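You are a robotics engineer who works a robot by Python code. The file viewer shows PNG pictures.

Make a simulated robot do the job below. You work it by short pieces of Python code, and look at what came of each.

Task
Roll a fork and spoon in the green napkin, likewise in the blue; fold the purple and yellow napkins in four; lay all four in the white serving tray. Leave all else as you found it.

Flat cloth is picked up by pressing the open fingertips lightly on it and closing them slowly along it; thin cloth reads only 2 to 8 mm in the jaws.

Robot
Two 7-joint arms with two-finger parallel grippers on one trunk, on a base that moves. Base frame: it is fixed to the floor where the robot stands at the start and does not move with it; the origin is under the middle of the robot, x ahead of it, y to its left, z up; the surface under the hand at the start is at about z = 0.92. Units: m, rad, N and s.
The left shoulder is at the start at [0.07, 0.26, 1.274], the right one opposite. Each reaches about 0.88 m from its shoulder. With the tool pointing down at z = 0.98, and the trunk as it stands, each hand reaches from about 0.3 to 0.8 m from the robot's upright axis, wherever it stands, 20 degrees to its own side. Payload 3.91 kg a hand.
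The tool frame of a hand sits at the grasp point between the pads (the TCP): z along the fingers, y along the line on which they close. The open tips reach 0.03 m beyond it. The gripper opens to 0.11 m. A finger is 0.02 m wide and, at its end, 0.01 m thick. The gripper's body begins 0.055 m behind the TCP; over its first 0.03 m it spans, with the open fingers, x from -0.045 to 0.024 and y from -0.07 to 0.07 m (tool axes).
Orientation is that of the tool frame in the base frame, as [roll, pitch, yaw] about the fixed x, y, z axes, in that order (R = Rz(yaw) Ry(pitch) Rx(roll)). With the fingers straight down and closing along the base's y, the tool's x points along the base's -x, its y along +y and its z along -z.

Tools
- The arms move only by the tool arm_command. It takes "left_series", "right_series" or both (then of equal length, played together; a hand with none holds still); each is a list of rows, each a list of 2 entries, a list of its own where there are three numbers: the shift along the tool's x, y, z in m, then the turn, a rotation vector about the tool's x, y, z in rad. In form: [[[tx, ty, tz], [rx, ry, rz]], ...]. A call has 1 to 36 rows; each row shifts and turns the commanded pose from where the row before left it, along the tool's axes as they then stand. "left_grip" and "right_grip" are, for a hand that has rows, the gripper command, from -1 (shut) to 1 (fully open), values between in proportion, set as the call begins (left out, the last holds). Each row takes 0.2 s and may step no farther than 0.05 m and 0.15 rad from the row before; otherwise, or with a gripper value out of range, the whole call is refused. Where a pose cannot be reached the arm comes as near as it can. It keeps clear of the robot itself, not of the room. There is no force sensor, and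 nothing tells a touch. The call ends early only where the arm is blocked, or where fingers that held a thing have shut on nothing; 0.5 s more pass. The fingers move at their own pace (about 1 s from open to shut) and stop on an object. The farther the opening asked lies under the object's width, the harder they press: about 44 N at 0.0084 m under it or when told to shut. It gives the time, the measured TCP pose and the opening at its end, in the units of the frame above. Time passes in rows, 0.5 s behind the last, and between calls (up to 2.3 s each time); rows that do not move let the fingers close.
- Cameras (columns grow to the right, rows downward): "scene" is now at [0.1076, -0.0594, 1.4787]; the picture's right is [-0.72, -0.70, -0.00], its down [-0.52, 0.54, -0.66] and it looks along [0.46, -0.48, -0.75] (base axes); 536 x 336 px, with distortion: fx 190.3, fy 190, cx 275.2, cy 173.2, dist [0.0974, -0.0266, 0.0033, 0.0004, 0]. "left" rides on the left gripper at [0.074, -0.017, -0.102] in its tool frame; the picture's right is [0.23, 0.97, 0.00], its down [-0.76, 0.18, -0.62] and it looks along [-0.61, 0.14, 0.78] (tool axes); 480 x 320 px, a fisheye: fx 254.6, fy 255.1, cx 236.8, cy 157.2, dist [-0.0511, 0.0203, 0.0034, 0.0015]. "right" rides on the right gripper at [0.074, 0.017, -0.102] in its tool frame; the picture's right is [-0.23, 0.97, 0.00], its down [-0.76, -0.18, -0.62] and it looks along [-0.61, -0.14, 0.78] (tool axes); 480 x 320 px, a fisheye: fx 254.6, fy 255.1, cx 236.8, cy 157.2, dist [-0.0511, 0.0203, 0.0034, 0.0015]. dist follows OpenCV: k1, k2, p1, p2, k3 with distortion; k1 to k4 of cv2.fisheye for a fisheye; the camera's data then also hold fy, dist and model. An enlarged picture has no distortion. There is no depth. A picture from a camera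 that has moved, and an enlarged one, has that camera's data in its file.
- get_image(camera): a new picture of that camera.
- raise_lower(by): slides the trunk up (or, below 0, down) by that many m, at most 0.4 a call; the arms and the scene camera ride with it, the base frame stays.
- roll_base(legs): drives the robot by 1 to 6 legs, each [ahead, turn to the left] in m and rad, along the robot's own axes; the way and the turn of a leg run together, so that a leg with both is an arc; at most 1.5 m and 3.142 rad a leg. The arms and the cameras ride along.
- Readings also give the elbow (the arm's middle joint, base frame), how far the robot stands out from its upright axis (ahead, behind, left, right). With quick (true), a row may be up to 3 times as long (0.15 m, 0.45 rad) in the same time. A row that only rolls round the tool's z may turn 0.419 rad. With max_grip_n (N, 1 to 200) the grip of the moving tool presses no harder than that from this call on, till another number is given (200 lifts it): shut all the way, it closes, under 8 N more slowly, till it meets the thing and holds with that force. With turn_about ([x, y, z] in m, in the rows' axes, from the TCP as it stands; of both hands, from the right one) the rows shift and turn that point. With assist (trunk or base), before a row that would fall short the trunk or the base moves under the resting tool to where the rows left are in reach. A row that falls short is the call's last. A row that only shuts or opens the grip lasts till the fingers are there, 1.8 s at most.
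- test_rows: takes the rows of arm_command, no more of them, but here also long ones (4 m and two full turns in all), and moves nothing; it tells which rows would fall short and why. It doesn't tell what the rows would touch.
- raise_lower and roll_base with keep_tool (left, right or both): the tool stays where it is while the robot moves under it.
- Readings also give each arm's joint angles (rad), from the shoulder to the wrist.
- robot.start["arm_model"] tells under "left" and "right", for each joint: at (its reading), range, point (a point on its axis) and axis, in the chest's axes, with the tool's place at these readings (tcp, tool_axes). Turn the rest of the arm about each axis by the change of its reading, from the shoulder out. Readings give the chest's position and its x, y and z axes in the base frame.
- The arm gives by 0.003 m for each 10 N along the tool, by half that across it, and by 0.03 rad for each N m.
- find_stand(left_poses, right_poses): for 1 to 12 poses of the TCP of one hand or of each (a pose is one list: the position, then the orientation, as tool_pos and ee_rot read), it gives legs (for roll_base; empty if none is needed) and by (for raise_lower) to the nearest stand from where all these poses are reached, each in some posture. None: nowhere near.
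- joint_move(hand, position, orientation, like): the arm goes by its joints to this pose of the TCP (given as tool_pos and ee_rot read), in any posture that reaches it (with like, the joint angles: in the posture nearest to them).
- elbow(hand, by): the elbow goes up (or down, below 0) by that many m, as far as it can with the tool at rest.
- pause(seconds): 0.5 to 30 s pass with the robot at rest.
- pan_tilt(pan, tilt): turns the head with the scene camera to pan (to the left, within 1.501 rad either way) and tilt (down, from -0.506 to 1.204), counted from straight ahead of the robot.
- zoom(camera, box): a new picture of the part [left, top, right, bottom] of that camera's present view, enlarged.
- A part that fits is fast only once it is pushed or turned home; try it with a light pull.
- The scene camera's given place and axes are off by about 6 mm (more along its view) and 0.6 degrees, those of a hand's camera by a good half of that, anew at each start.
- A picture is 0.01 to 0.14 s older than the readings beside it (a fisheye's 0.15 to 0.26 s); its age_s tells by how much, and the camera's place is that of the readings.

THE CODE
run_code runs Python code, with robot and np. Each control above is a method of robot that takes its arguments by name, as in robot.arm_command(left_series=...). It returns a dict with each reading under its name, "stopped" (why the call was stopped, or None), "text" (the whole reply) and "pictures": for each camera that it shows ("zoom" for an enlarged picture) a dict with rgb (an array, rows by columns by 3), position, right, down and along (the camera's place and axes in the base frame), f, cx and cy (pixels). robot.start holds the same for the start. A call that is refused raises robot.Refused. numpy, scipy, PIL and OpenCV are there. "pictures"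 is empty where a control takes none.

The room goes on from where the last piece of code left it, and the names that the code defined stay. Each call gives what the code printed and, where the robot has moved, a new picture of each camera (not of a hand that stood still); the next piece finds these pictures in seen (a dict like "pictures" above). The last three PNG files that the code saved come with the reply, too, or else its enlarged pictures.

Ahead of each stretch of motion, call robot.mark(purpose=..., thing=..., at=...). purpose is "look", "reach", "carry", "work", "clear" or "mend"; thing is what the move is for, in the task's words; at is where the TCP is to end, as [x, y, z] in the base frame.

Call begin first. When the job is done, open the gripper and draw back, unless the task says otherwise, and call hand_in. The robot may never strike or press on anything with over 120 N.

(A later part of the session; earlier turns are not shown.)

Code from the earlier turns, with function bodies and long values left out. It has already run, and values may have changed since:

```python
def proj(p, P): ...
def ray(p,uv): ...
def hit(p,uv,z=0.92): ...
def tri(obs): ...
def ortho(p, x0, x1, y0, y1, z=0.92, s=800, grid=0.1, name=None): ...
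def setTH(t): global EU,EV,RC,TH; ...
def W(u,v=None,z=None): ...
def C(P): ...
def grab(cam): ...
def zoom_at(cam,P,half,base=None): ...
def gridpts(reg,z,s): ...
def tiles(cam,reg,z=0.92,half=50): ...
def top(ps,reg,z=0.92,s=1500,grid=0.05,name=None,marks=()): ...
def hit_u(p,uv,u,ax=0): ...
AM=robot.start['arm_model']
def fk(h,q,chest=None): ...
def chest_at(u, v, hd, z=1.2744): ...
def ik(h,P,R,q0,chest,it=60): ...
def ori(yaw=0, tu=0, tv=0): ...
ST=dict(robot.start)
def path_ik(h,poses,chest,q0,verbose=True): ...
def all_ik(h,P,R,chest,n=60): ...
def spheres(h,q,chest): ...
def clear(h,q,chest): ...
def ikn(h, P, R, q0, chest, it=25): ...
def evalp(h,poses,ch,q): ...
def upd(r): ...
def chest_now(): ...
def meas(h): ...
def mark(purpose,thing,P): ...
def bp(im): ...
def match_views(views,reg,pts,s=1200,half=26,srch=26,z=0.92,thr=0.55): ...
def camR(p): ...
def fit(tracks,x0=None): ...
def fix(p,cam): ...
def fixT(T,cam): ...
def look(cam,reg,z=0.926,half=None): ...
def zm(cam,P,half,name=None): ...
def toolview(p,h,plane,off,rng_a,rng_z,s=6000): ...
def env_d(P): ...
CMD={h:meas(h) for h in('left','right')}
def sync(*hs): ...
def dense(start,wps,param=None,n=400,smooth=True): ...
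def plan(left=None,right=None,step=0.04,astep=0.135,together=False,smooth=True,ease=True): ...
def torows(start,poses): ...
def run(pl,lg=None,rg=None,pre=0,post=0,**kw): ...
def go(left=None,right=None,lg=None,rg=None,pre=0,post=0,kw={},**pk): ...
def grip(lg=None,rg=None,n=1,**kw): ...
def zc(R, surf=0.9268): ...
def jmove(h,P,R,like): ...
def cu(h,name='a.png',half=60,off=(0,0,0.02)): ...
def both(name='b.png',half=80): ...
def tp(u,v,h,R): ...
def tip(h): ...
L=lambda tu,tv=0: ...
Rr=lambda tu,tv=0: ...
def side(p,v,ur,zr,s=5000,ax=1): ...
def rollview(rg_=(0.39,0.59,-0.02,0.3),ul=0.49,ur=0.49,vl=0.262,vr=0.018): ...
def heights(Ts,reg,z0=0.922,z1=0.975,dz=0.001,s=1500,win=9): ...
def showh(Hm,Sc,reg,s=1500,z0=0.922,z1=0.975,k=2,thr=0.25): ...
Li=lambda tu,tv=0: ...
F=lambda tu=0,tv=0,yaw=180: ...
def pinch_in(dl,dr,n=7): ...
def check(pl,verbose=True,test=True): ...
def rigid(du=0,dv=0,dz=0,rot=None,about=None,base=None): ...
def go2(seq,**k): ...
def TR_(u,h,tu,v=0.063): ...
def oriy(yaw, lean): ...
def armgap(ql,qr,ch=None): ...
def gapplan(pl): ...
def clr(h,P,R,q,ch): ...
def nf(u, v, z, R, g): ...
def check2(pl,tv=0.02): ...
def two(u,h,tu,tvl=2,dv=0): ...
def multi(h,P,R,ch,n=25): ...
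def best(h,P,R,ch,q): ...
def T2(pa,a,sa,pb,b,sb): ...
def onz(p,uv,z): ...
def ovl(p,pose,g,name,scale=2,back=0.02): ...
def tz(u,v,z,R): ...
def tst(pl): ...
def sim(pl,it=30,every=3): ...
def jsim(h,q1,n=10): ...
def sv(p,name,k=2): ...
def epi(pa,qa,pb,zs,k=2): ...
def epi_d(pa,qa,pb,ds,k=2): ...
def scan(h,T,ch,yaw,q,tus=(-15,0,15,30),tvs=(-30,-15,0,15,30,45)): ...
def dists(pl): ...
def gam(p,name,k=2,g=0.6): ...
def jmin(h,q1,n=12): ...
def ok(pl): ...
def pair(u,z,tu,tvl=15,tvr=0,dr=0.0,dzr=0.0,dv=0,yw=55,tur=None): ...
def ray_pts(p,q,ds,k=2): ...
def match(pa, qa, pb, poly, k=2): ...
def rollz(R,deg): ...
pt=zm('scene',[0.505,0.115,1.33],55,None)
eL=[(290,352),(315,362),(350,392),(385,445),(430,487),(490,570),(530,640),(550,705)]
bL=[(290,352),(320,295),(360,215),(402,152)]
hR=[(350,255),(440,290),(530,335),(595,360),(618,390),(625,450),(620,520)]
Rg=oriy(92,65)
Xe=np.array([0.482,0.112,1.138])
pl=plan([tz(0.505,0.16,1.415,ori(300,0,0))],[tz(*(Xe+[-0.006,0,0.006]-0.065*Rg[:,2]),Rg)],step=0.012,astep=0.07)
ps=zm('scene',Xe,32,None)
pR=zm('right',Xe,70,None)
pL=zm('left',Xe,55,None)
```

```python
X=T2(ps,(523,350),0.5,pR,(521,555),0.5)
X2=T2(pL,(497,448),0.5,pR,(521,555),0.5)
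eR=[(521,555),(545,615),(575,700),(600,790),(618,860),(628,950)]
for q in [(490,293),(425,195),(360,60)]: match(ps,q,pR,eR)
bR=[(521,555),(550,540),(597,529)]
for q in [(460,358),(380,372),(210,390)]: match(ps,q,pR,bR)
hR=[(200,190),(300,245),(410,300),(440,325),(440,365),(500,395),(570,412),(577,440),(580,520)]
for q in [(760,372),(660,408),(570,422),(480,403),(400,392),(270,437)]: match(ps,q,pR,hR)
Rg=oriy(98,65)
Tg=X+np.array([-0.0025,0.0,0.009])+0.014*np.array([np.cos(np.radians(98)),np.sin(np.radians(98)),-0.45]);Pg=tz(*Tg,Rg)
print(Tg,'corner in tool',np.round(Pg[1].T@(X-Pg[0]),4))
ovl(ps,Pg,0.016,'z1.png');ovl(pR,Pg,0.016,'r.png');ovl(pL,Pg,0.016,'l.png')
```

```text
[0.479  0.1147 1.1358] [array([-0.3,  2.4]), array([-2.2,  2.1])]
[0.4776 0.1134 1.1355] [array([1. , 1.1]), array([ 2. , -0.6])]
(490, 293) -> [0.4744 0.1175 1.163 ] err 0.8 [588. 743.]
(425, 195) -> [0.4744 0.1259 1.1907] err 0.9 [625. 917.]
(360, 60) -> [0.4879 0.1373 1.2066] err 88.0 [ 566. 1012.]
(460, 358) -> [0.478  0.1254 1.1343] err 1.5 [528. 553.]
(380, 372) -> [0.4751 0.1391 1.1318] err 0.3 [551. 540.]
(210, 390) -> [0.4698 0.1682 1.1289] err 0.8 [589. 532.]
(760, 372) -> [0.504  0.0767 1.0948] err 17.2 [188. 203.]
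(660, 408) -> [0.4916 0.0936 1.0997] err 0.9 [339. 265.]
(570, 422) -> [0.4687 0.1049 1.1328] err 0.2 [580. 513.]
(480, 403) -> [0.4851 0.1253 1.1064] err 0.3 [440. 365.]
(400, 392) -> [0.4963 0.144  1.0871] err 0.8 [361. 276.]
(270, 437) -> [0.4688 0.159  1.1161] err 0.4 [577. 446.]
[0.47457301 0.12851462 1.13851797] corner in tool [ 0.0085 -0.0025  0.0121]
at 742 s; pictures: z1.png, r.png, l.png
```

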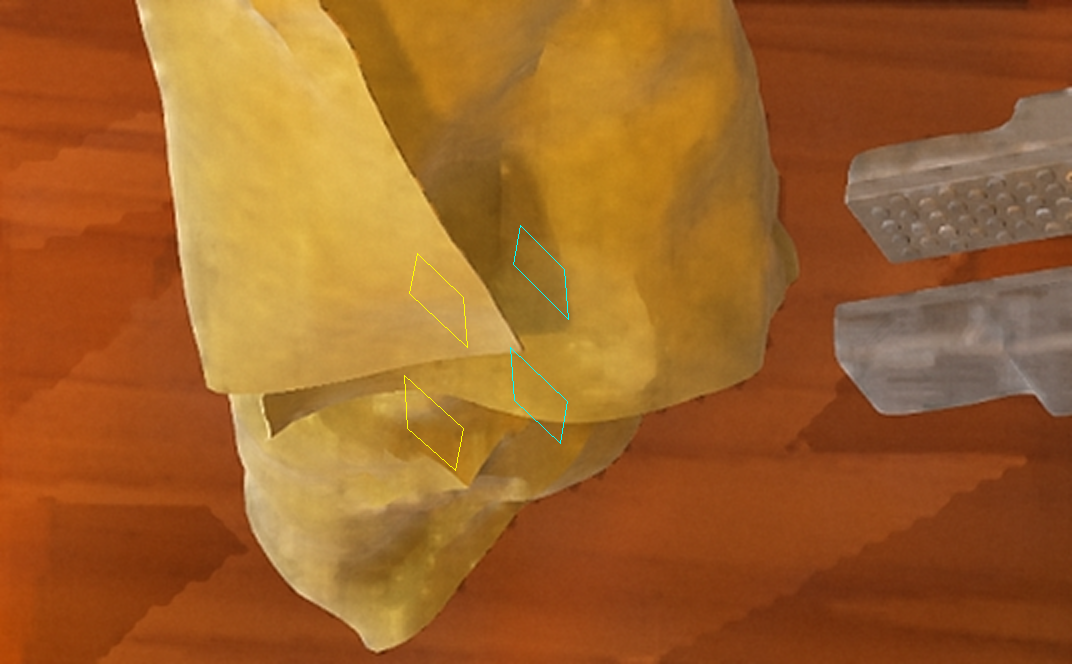

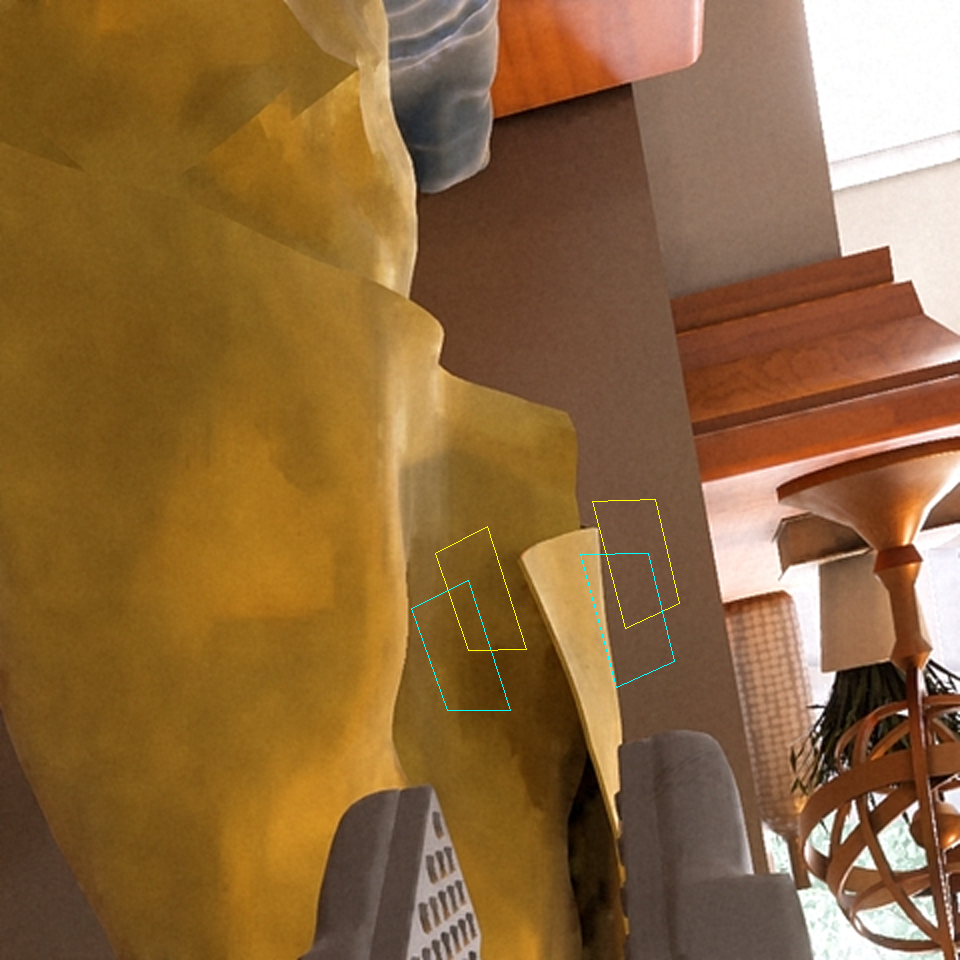

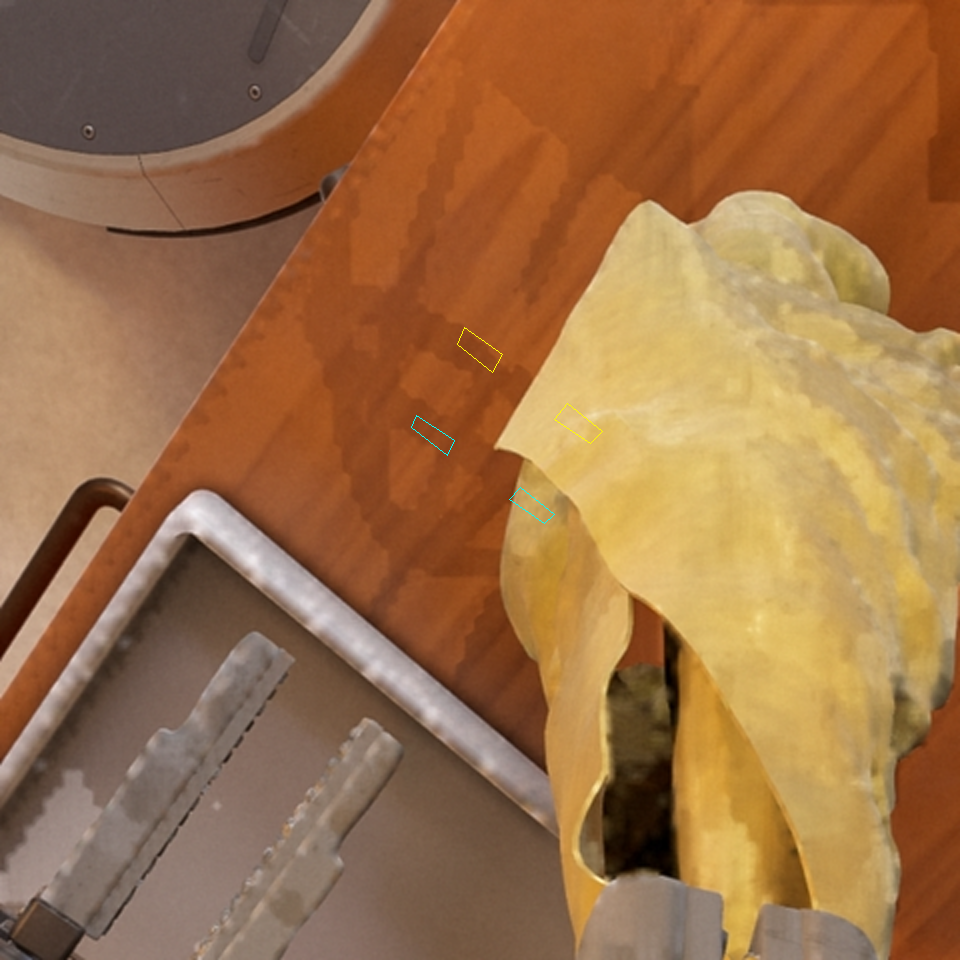

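```python
Tg=Tg+Rg@np.array([0.0015,0,0.004])+np.array([0.0,0,0.001]);Pg=tz(*Tg,Rg)
print('corner in tool',np.round(Pg[1].T@(X-Pg[0]),4))
mark('mend','yellow napkin',Pg[0])
go(None,[tz(*(Tg-0.045*Rg[:,2]),Rg),Pg],rg=0.0145,step=0.015)
pR=zm('right',Tg,60,None);gam(pR,'r0.png',1,0.7)
p0=zm('scene',Tg,30,'z0.png')
```

```text
corner in tool [ 0.0079 -0.0025  0.0086]
right t743.4 at [0.4765 0.1097 1.1461] dev mm [-0.7 -0.2 -0.5] rot [ 0.007  0.003 -0.007] w 0.0149 elb [ 0.54 -0.35  1.34] cl [0.445 0.444 0.062]
at 744 s; pictures: scene, right, r0.png, z0.png
```

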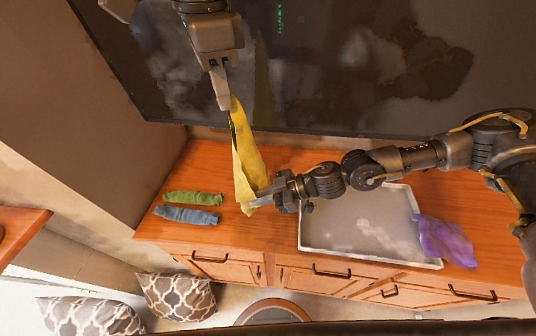

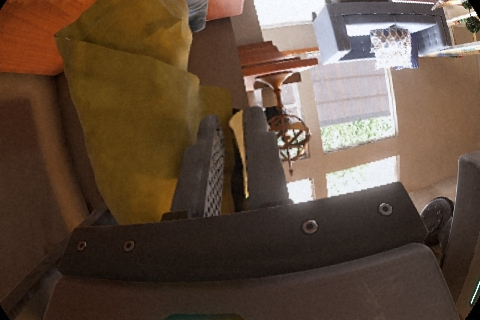

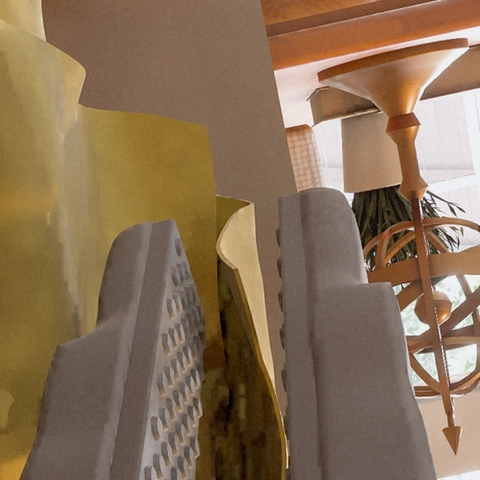

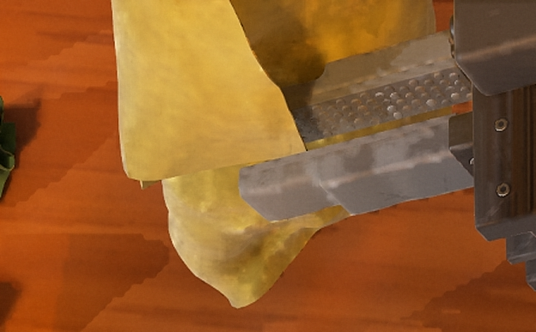

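```python
print(ST['left_joint angles'],np.round(AM['left']['range'],2).tolist())
Pl,Rl=meas('left');Xl=Rl.T@(X-Pl);print('X in left tool',np.round(Xl,4))
ch=chest_now()
for T in [(0.505,0.16,1.415),(0.44,0.08,1.415),(0.42,0.02,1.415),(0.46,0.0,1.415),(0.40,0.10,1.415),(0.40,0.05,1.40)]:
    q=np.array(ST['left_joint angles']);last=None
    for yaw in np.arange(300,-90,-10):
        P,R=tz(*T,ori(yaw,0,0));q,e,m,pts=ikn('left',P,R,q,ch,it=25)
        if e>0.002: break
        last=(yaw,np.round(q,2),np.round(pts[3],2),np.round(clear('left',q,ch)[:3],2))
    print(T,last)
q0=np.array(ST['right_joint angles'])
for T in [(0.45,0.03,1.14),(0.43,-0.03,1.14),(0.46,0.10,1.14)]:
    for lean in (65,50):
        q=q0
        for yaw in (110,125,140,155,170):
            P,R=tz(*T,oriy(yaw,lean));q,e,m,pts=ikn('right',P,R,q,ch,it=50)
            print(T,lean,yaw,'e%.3f m%.2f'%(e,m),np.round(q,2),'elb',np.round(pts[3],2),'wr',np.round(pts[5],2),np.round(clear('right',q,ch)[:3],3))
```

```text
[2.477, 0.166, -1.897, 1.756, -1.23, 0.848, 1.957] [[-1.15, 2.97], [-0.4, 2.57], [-2.57, 2.57], [0.03, 2.51], [-1.47, 1.47], [-2.01, 2.01], [-3.0, 3.0]]
X in left tool [-0.0274 -0.0436  0.3024]
(0.505, 0.16, 1.415) (np.int64(10), array([ 2.68,  0.07, -2.25,  1.8 , -0.74,  0.96, -2.94]), array([0.29, 0.32, 1.75]), array([0.19, 0.96, 0.12]))
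(0.44, 0.08, 1.415) (np.int64(-10), array([ 2.74, -0.  , -2.07,  1.9 , -0.63,  0.95, -2.96]), array([0.27, 0.29, 1.76]), array([0.23, 0.87, 0.18]))
(0.42, 0.02, 1.415) (np.int64(-20), array([ 2.8 , -0.12, -2.04,  1.84, -0.46,  0.99, -2.95]), array([0.25, 0.24, 1.76]), array([0.28, 0.81, 0.2 ]))
(0.46, 0.0, 1.415) (np.int64(-30), array([ 2.87, -0.28, -2.32,  1.69, -0.03,  1.06, -2.99]), array([0.24, 0.18, 1.75]), array([0.33, 0.79, 0.16]))
(0.4, 0.1, 1.415) (np.int64(-10), array([ 2.67,  0.12, -1.85,  2.04, -0.84,  0.9 , -2.93]), array([0.28, 0.34, 1.75]), array([0.18, 0.89, 0.22]))
(0.4, 0.05, 1.4) (np.int64(-20), array([ 2.72, -0.02, -1.92,  1.98, -0.65,  0.89, -2.98]), array([0.27, 0.28, 1.76]), array([0.23, 0.84, 0.22]))
(0.45, 0.03, 1.14) 65 110 e0.000 m0.36 [ 1.29  0.84 -1.76  2.15 -0.36  0.24  1.01] elb [ 0.49 -0.44  1.33] wr [ 0.52 -0.15  1.23] [0.544 0.349 0.101]
(0.45, 0.03, 1.14) 65 125 e0.000 m0.53 [ 1.31  0.74 -1.69  1.99 -0.56  0.52  0.88] elb [ 0.51 -0.41  1.33] wr [ 0.56 -0.13  1.23] [0.536 0.382 0.059]
(0.45, 0.03, 1.14) 65 140 e0.000 m0.70 [ 1.4   0.6  -1.76  1.81 -0.7   0.77  0.69] elb [ 0.54 -0.36  1.35] wr [ 0.6  -0.09  1.23] [0.514 0.432 0.023]
(0.45, 0.03, 1.14) 65 155 e0.000 m0.65 [ 1.52  0.41 -1.92  1.64 -0.79  1.01  0.46] elb [ 0.56 -0.29  1.39] wr [ 0.63 -0.05  1.23] [ 0.49   0.498 -0.004]
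(0.45, 0.03, 1.14) 65 170 e0.000 m0.44 [ 1.63  0.19 -2.13  1.47 -0.87  1.24  0.18] elb [ 0.57 -0.21  1.42] wr [ 0.64 -0.    1.23] [ 0.466  0.581 -0.019]
(0.45, 0.03, 1.14) 50 110 e0.000 m0.28 [ 1.47  0.75 -1.79  2.23 -0.56  0.06  1.2 ] elb [ 0.51 -0.41  1.38] wr [ 0.51 -0.12  1.28] [0.539 0.381 0.085]
(0.45, 0.03, 1.14) 50 125 e0.000 m0.43 [ 1.47  0.67 -1.74  2.08 -0.69  0.33  1.  ] elb [ 0.53 -0.38  1.38] wr [ 0.54 -0.1   1.28] [0.523 0.406 0.071]
(0.45, 0.03, 1.14) 50 140 e0.000 m0.58 [ 1.54  0.56 -1.8   1.93 -0.77  0.56  0.79] elb [ 0.55 -0.34  1.4 ] wr [ 0.58 -0.08  1.28] [0.503 0.447 0.044]
(0.45, 0.03, 1.14) 50 155 e0.000 m0.63 [ 1.62  0.41 -1.91  1.79 -0.83  0.77  0.56] elb [ 0.56 -0.29  1.42] wr [ 0.6  -0.04  1.28] [0.483 0.501 0.023]
(0.45, 0.03, 1.14) 50 170 e0.000 m0.53 [ 1.7   0.23 -2.04  1.65 -0.9   0.94  0.29] elb [ 0.56 -0.23  1.45] wr [0.61 0.   1.28] [0.463 0.565 0.011]
(0.43, -0.03, 1.14) 65 110 e0.000 m0.28 [ 1.27  1.02 -1.77  2.24 -0.39  0.3   0.93] elb [ 0.44 -0.49  1.34] wr [ 0.5  -0.21  1.23] [0.604 0.297 0.125]
(0.43, -0.03, 1.14) 65 125 e0.000 m0.43 [ 1.29  0.91 -1.68  2.09 -0.6   0.56  0.8 ] elb [ 0.47 -0.46  1.34] wr [ 0.54 -0.19  1.23] [0.596 0.329 0.081]
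(0.43, -0.03, 1.14) 65 140 e0.000 m0.58 [ 1.39  0.76 -1.76  1.93 -0.75  0.77  0.62] elb [ 0.51 -0.41  1.36] wr [ 0.58 -0.15  1.23] [0.574 0.377 0.043]
(0.43, -0.03, 1.14) 65 155 e0.000 m0.63 [ 1.52  0.57 -1.92  1.79 -0.84  0.97  0.4 ] elb [ 0.54 -0.35  1.39] wr [ 0.61 -0.11  1.23] [0.55  0.441 0.016]
(0.43, -0.03, 1.14) 65 170 e0.000 m0.46 [ 1.63  0.35 -2.1   1.66 -0.93  1.14  0.14] elb [ 0.56 -0.27  1.42] wr [ 0.62 -0.06  1.23] [0.526 0.52  0.001]
(0.43, -0.03, 1.14) 50 110 e0.000 m0.18 [ 1.46  0.93 -1.8   2.34 -0.58  0.1   1.12] elb [ 0.47 -0.47  1.38] wr [ 0.49 -0.18  1.28] [0.599 0.323 0.126]
(0.43, -0.03, 1.14) 50 125 e0.000 m0.31 [ 1.46  0.85 -1.74  2.2  -0.72  0.34  0.94] elb [ 0.49 -0.44  1.38] wr [ 0.52 -0.16  1.28] [0.583 0.349 0.092]
(0.43, -0.03, 1.14) 50 140 e0.000 m0.44 [ 1.53  0.72 -1.8   2.07 -0.81  0.55  0.74] elb [ 0.52 -0.4   1.4 ] wr [ 0.56 -0.14  1.28] [0.563 0.389 0.063]
(0.43, -0.03, 1.14) 50 155 e0.000 m0.57 [ 1.62  0.57 -1.91  1.95 -0.87  0.72  0.52] elb [ 0.54 -0.35  1.42] wr [ 0.58 -0.1   1.28] [0.543 0.442 0.043]
(0.43, -0.03, 1.14) 50 170 e0.000 m0.53 [ 1.7   0.39 -2.03  1.84 -0.93  0.87  0.28] elb [ 0.56 -0.29  1.45] wr [ 0.59 -0.06  1.28] [0.523 0.504 0.031]
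(0.46, 0.1, 1.14) 65 110 e0.000 m0.46 [ 1.3   0.64 -1.75  2.06 -0.33  0.16  1.09] elb [ 0.52 -0.38  1.32] wr [ 0.53 -0.08  1.23] [0.474 0.414 0.079]
(0.46, 0.1, 1.14) 65 125 e0.000 m0.64 [ 1.32  0.56 -1.69  1.87 -0.52  0.48  0.95] elb [ 0.53 -0.34  1.33] wr [ 0.57 -0.06  1.23] [0.466 0.446 0.047]
(0.46, 0.1, 1.14) 65 140 e0.000 m0.81 [ 1.4   0.42 -1.76  1.68 -0.64  0.77  0.76] elb [ 0.55 -0.29  1.35] wr [ 0.61 -0.02  1.23] [0.444 0.496 0.013]
(0.46, 0.1, 1.14) 65 155 e0.000 m0.64 [ 1.51  0.24 -1.91  1.47 -0.73  1.05  0.53] elb [ 0.56 -0.23  1.38] wr [0.64 0.02 1.23] [ 0.42   0.564 -0.014]
(0.46, 0.1, 1.14) 65 170 e0.000 m0.41 [ 1.62  0.01 -2.16  1.28 -0.74  1.34  0.3 ] elb [ 0.56 -0.14  1.42] wr [0.65 0.07 1.23] [ 0.396  0.621 -0.029]
(0.46, 0.1, 1.14) 50 110 e0.000 m0.40 [ 1.47  0.55 -1.78  2.11 -0.54  0.02  1.28] elb [ 0.55 -0.34  1.38] wr [ 0.52 -0.05  1.28] [0.469 0.451 0.055]
(0.46, 0.1, 1.14) 50 125 e0.000 m0.56 [ 1.47  0.48 -1.74  1.95 -0.66  0.31  1.07] elb [ 0.55 -0.32  1.38] wr [ 0.55 -0.03  1.28] [0.453 0.474 0.048]
(0.46, 0.1, 1.14) 50 140 e0.000 m0.73 [ 1.53  0.37 -1.79  1.79 -0.73  0.57  0.85] elb [ 0.56 -0.28  1.4 ] wr [ 0.59 -0.01  1.28] [0.433 0.514 0.035]
(0.46, 0.1, 1.14) 50 155 e0.000 m0.63 [ 1.61  0.23 -1.91  1.62 -0.79  0.81  0.6 ] elb [ 0.57 -0.22  1.42] wr [0.61 0.03 1.28] [0.413 0.568 0.013]
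(0.46, 0.1, 1.14) 50 170 e0.000 m0.45 [ 1.69  0.05 -2.05  1.45 -0.86  1.03  0.33] elb [ 0.56 -0.16  1.45] wr [0.62 0.07 1.28] [0.393 0.617 0.001]
at 744 s; pictures: none, as the robot has not moved
```

```python
Rg2=oriy(131,65);Xe=np.array([0.445,-0.02,1.136])
p1=plan(None,[tz(*(Tg-0.06*Rg[:,2]),Rg),tz(0.49,-0.01,1.18,oriy(112,65)),tz(*(Xe+[0,0,0.008]-0.07*Rg2[:,2]),Rg2)],step=0.02,astep=0.09)['right']
N=30;s=(1-np.cos(np.linspace(0,np.pi,N+1)[1:]))/2*0.5+0.5*np.linspace(0,1,N+1)[1:]
p2=[tz(*(np.array([0.505,0.16,1.415])*(1-x)+x*np.array([0.43,0.03,1.415])),ori(300-315*x,0,0)) for x in s]
print(len(p1),np.degrees(np.diff(s).max()*np.radians(315)))
N=44;s=(1-np.cos(np.linspace(0,np.pi,N+1)[1:]))/2*0.22+0.78*np.linspace(0,1,N+1)[1:]
p2=[tz(*(np.array([0.505,0.16,1.415])*(1-x)+x*np.array([0.43,0.03,1.415])),ori(300-315*x,0,0)) for x in s]
print(np.diff(s).max()*np.radians(315))
pl={'left':[CMD['left']]*4+p2,'right':p1+[p1[-1]]*(N+4-len(p1))}
tst(pl);sim(pl,every=8);gapplan(pl)
```

```text
13 13.481616482327714
0.14060361296079185
48 every row is in reach
l 0 0.000 0.40 [ 2.55  0.13 -2.02  1.77 -1.07  0.9   2.01] elb [0.32 0.35 1.72] wr [0.5  0.16 1.63] [0.15 0.97 0.1 ]
l 8 0.000 0.41 [ 2.56  0.12 -2.01  1.78 -1.05  0.9   1.53] elb [0.32 0.34 1.72] wr [0.5  0.15 1.63] [0.16 0.96 0.11]
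l 16 0.000 0.40 [ 2.57  0.09 -1.96  1.8  -1.03  0.9   0.62] elb [0.32 0.33 1.73] wr [0.48 0.12 1.63] [0.17 0.92 0.11]
l 24 0.000 0.40 [ 2.57  0.05 -1.9   1.81 -1.01  0.9  -0.39] elb [0.32 0.32 1.73] wr [0.47 0.1  1.63] [0.18 0.9  0.11]
l 32 0.000 0.39 [ 2.58  0.01 -1.85  1.81 -1.    0.91 -1.43] elb [0.32 0.3  1.73] wr [0.45 0.07 1.63] [0.2  0.84 0.15]
l 40 0.000 0.37 [ 2.6  -0.03 -1.83  1.81 -0.95  0.92 -2.37] elb [0.31 0.28 1.73] wr [0.44 0.05 1.63] [0.22 0.84 0.18]
l 47 0.000 0.08 [ 2.77 -0.11 -2.05  1.83 -0.52  0.98 -2.92] elb [0.26 0.25 1.76] wr [0.43 0.03 1.63] [0.27 0.82 0.19]
r 0 0.000 0.40 [ 1.31  0.61 -1.81  2.11 -0.2  -0.1   1.19] elb [ 0.53 -0.36  1.32] wr [ 0.5  -0.07  1.23] [0.45 0.43 0.07]
r 8 0.000 0.46 [ 1.29  0.93 -1.54  2.05 -0.59  0.51  0.98] elb [ 0.47 -0.47  1.35] wr [ 0.57 -0.19  1.27] [0.59 0.32 0.05]
r 16 0.000 0.64 [ 1.47  0.89 -1.74  1.87 -0.74  0.87  0.67] elb [ 0.49 -0.45  1.38] wr [ 0.61 -0.21  1.26] [0.63 0.34 0.01]
r 24 0.000 0.64 [ 1.47  0.89 -1.75  1.87 -0.74  0.87  0.67] elb [ 0.49 -0.45  1.38] wr [ 0.61 -0.21  1.26] [0.63 0.34 0.01]
r 32 0.000 0.64 [ 1.47  0.89 -1.75  1.87 -0.74  0.87  0.67] elb [ 0.49 -0.45  1.38] wr [ 0.61 -0.21  1.26] [0.63 0.34 0.01]
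r 40 0.000 0.64 [ 1.47  0.89 -1.75  1.87 -0.74  0.87  0.67] elb [ 0.49 -0.45  1.38] wr [ 0.61 -0.21  1.26] [0.63 0.34 0.01]
r 47 0.000 0.64 [ 1.47  0.89 -1.75  1.87 -0.74  0.87  0.67] elb [ 0.49 -0.45  1.38] wr [ 0.61 -0.21  1.26] [0.63 0.34 0.01]
arm gap min 0.230 at row 42, end 0.237
at 745 s; pictures: scene
```

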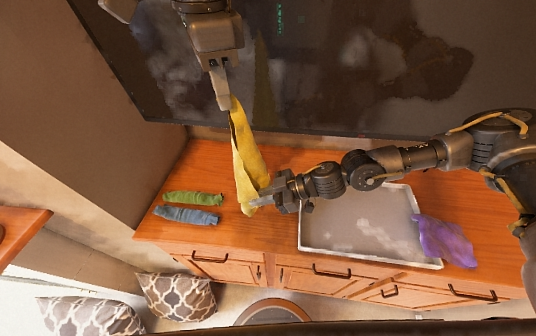

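```python
Rg2=oriy(130,65);Xe=np.array([0.41,-0.03,1.136])
p1=plan(None,[tz(*(Tg-0.06*Rg[:,2]),Rg),tz(0.47,-0.02,1.18,oriy(112,65)),tz(*(Xe+[0,0,0.008]-0.07*Rg2[:,2]),Rg2)],step=0.02,astep=0.09)['right']
p2=plan([tz(0.395,0.02,1.415,ori(250,0,0))],None,step=0.016,astep=0.09)['left']
N=max(len(p1),len(p2)+4);print(len(p1),len(p2))
pl={'left':([CMD['left']]*4+p2+[p2[-1]]*N)[:N],'right':(p1+[p1[-1]]*N)[:N]}
check2(pl);gapplan(pl)
mark('mend','yellow napkin',pl['right'][-1][0])
run(pl)
N=28;x=np.linspace(0,1,N+1)[1:];s=0.6*(1-np.cos(np.pi*x))/2+0.4*x
pl={'left':[tz(0.395,0.02,1.415,ori(250-265*a,0,0)) for a in s]}
print(ok(pl));sim(pl,every=9)
run(pl)
upd(robot.pause(seconds=5))
Pl,Rl=meas('left');Xe=Pl+Rl@Xl;print('expected',Xe,ST['left_joint angles'])
ps=zm('scene',Xe,36,None);sv(ps,'z1.png',2)
pR=zm('right',Xe,70,None);gam(pR,'r.png',2,0.7)
pL=zm('left',Xe,55,None);gam(pL,'l.png',2,0.8)
```

```text
13 13
left 17 rows; err 0.000 margin 0.29 clear L/R/TV/back [0.141 0.831 0.099 0.341] [ 0 16  3  3] q [ 2.61 -0.06 -1.7   1.87 -0.94  0.91  1.66] elb [0.31 0.27 1.74]
right 17 rows; err 0.000 margin 0.33 clear L/R/TV/back [0.453 0.312 0.047 0.289] [ 0 10 12 12] q [ 1.5   0.97 -1.83  2.02 -0.64  0.79  0.73] elb [ 0.47 -0.48  1.39]
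arm gap min 0.218 at row 16, end 0.218
left t748.6 at [0.3935 0.0213 1.4385] dev mm [-1.5  1.3 -0.5] rot [-0.003  0.005  0.004] w 0.0018 elb [0.32 0.27 1.73] cl [0.219 0.833 0.216]
right t748.6 at [ 0.464  -0.0964  1.1827] dev mm [-0.7 -1.2 -1. ] rot [ 0.007  0.001 -0.003] w 0.0149 elb [ 0.48 -0.47  1.43] cl [0.639 0.323 0.048]
(True, 'every row is in reach')
l 0 0.000 0.35 [ 2.59 -0.06 -1.68  1.87 -0.97  0.9   1.58] elb [0.31 0.27 1.73] wr [0.4  0.02 1.63] [0.23 0.83 0.22]
l 9 0.000 0.35 [ 2.59 -0.06 -1.68  1.87 -0.97  0.9   0.21] elb [0.31 0.27 1.74] wr [0.4  0.02 1.63] [0.23 0.82 0.18]
l 18 0.000 0.35 [ 2.6  -0.06 -1.68  1.87 -0.96  0.9  -1.72] elb [0.31 0.27 1.74] wr [0.39 0.02 1.63] [0.23 0.79 0.21]
l 27 0.000 0.13 [ 2.73 -0.07 -1.86  1.89 -0.68  0.94 -2.88] elb [0.27 0.26 1.76] wr [0.39 0.02 1.63] [0.25 0.81 0.23]
left t755.1 at [0.3933 0.0212 1.4386] dev mm [-1.7  1.2 -0.4] rot [-0.003  0.001  0.002] w 0.0018 elb [0.25 0.25 1.76] cl [0.272 0.815 0.229]
expected [ 0.40852102 -0.02912325  1.13630611] [2.808, -0.086, -1.972, 1.913, -0.483, 0.958, -2.806]
at 760 s; pictures: scene, right, left, z1.png, r.png, l.png
```

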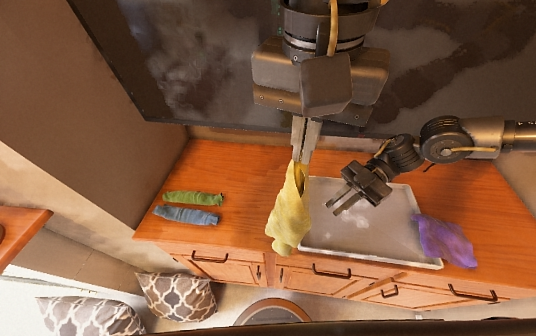

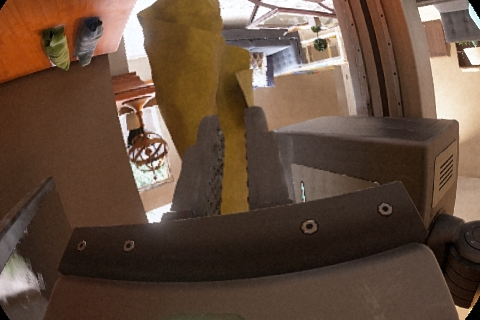

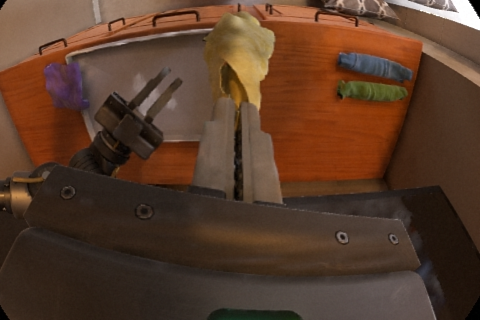

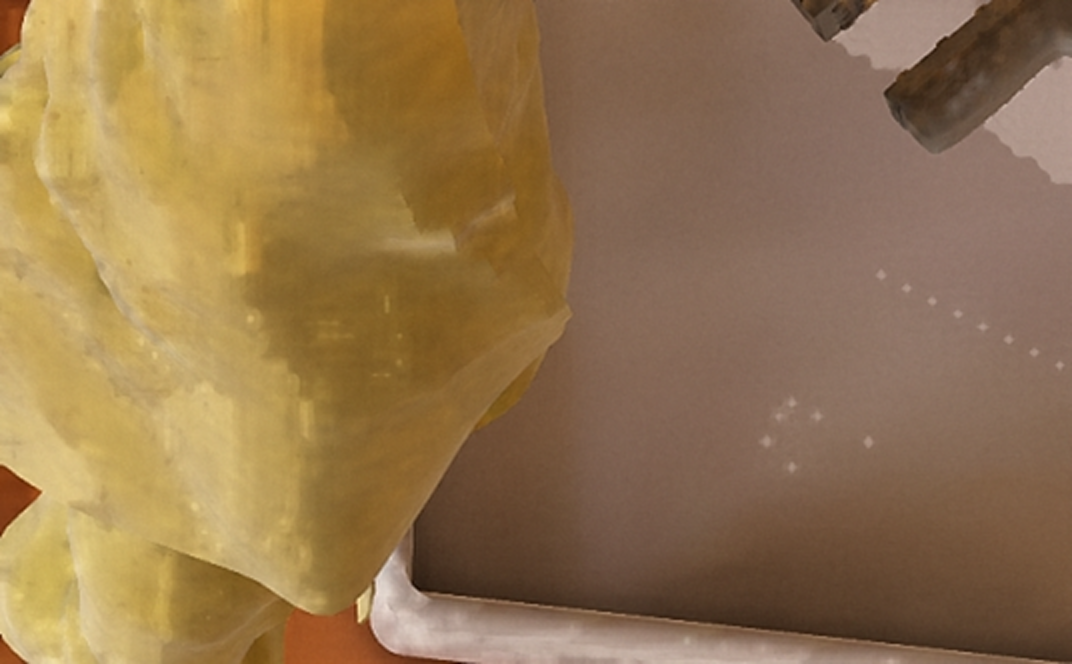

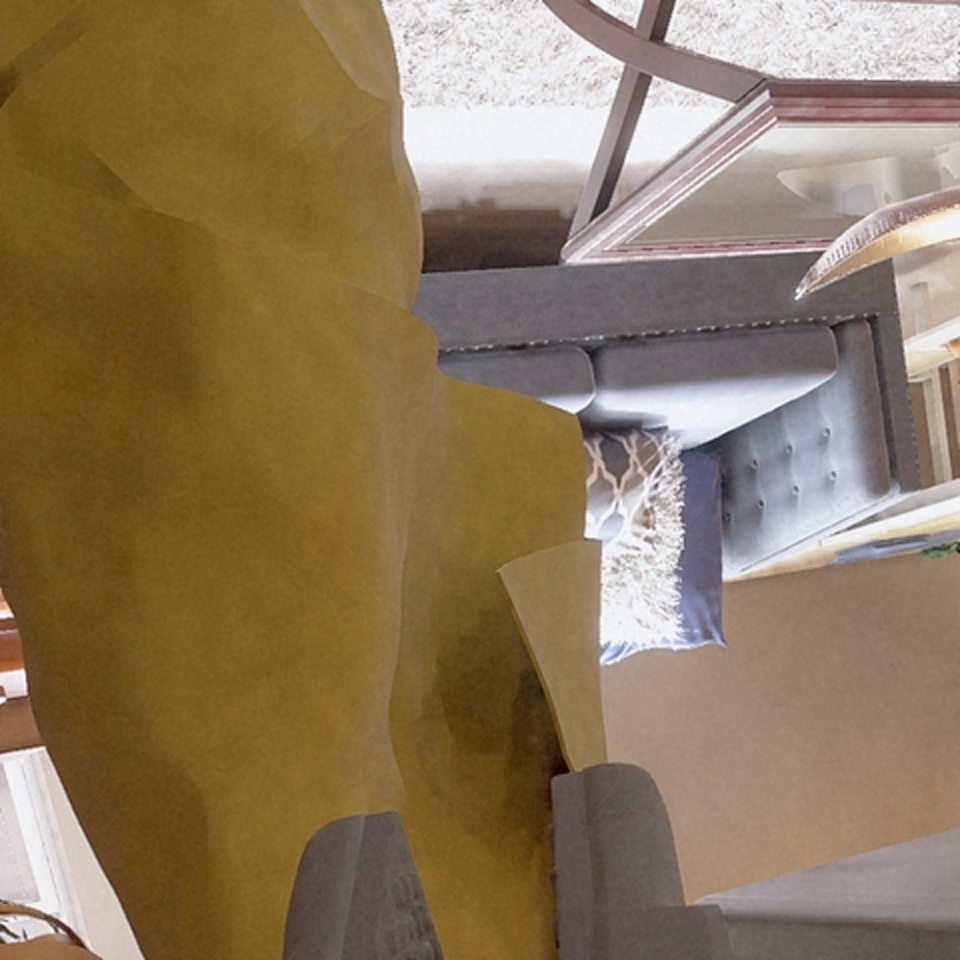

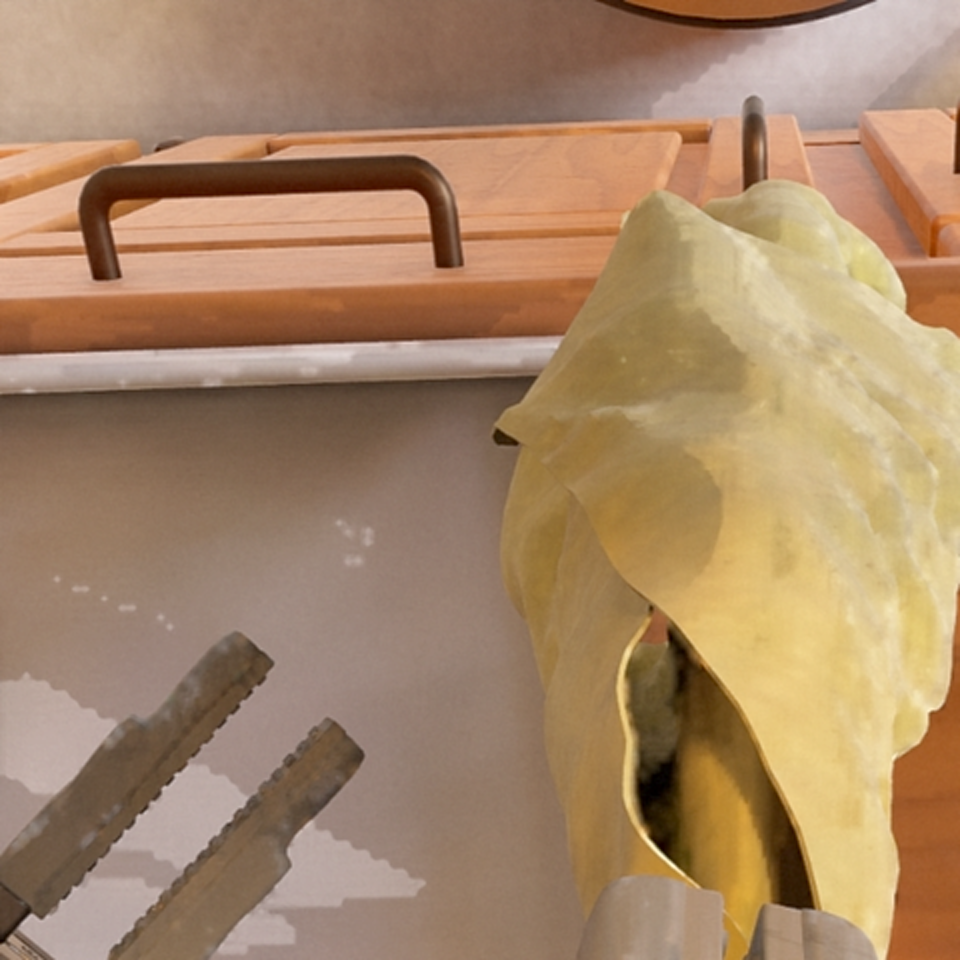

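```python
X=T2(pL,(494,440),0.5,pR,(498,571),0.5)
X2=T2(ps,(571,312),0.5,pR,(498,571),0.5)
Rg=oriy(136,65)
X=(X+X2)/2
Pg=(X-Rg@np.array([0.0075,-0.0022,0.0075]),Rg);Tg=Pg[0]+0.024*Rg[:,2];print(Tg)
ovl(pR,Pg,0.015,'r.png');ovl(pL,Pg,0.015,'l.png')
pl=plan(None,[tz(*(Tg-0.045*Rg[:,2]),Rg),Pg],step=0.015);check2(pl)
```

```text
[ 0.4069 -0.0324  1.1358] [array([2.1, 2.8]), array([ 4.8, -1.5])]
[ 0.4128 -0.0355  1.1369] [array([2.6, 4.3]), array([-5.4,  2.8])]
[ 0.39528122 -0.02293679  1.13618296]
right 7 rows; err 0.000 margin 0.42 clear L/R/TV/back [0.573 0.327 0.048 0.29 ] [6 0 0 0] q [ 1.44  0.79 -1.92  2.09 -0.52  0.63  0.75] elb [ 0.5  -0.42  1.37]
at 760 s; pictures: scene, r.png, l.png
```

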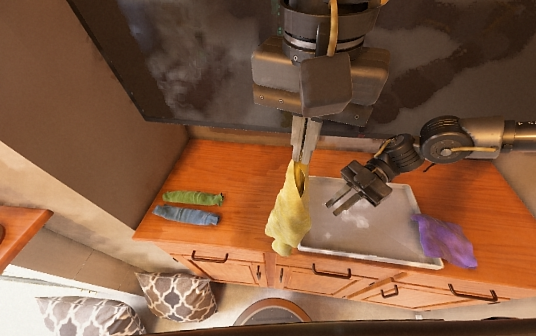

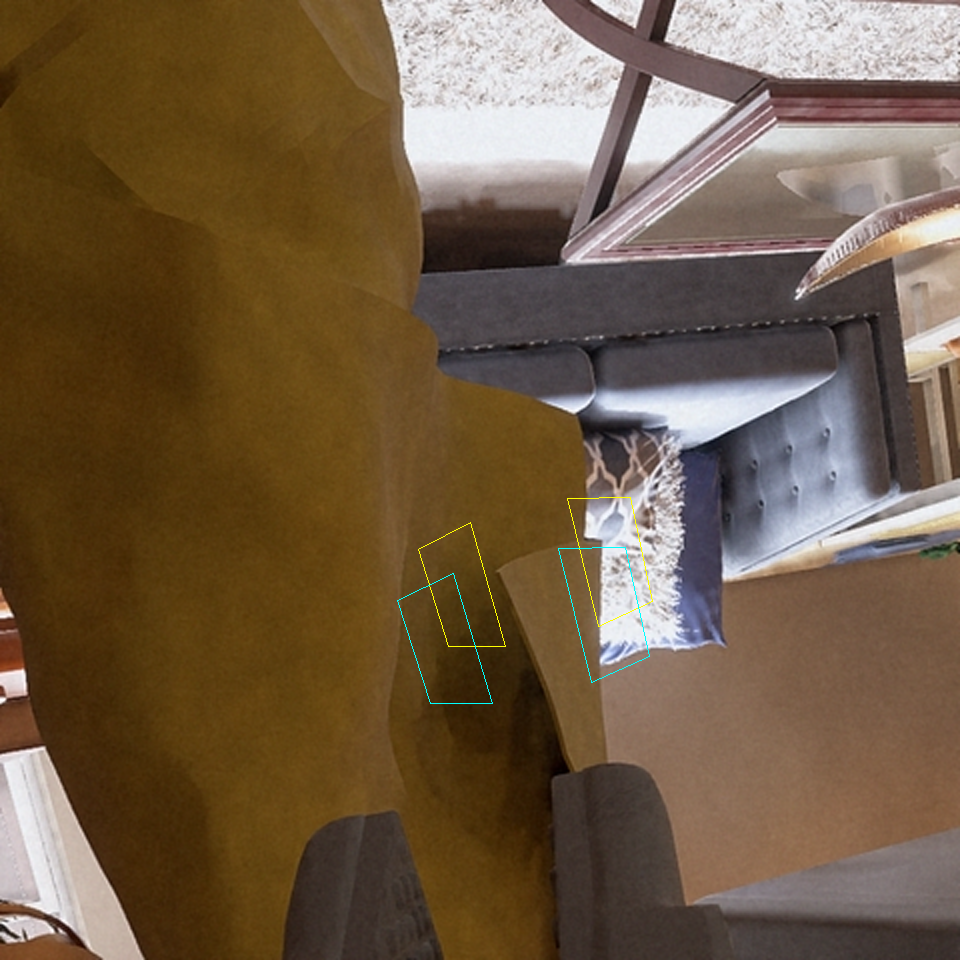

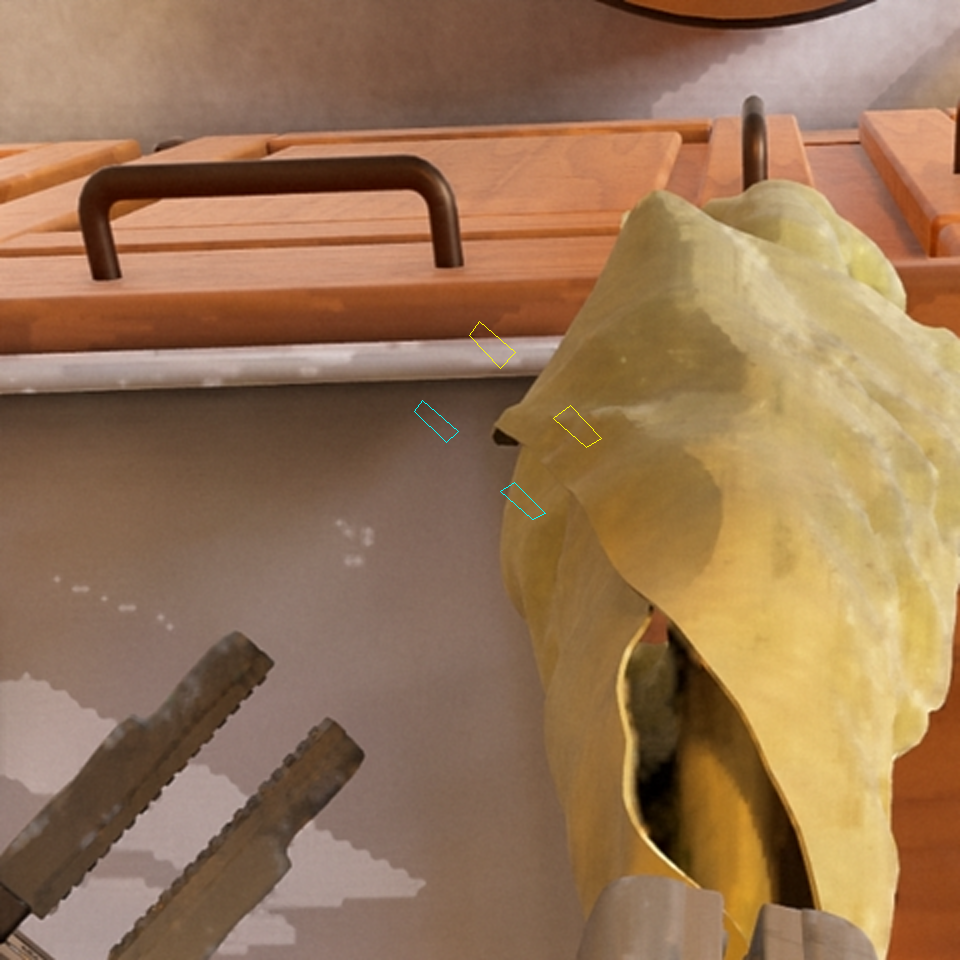

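```python
mark('mend','yellow napkin',Pg[0])
run(pl)
pR=zm('right',Tg,60,None);gam(pR,'r0.png',2,0.6)
p0=zm('scene',Tg,30,'z0.png')
```

```text
right t761.9 at [ 0.4103 -0.0386  1.1448] dev mm [-0.6 -0.6 -1.5] rot [0.007 0.002 0.001] w 0.0149 elb [ 0.51 -0.41  1.39] cl [0.574 0.376 0.082]
at 762 s; pictures: scene, right, r0.png, z0.png
```

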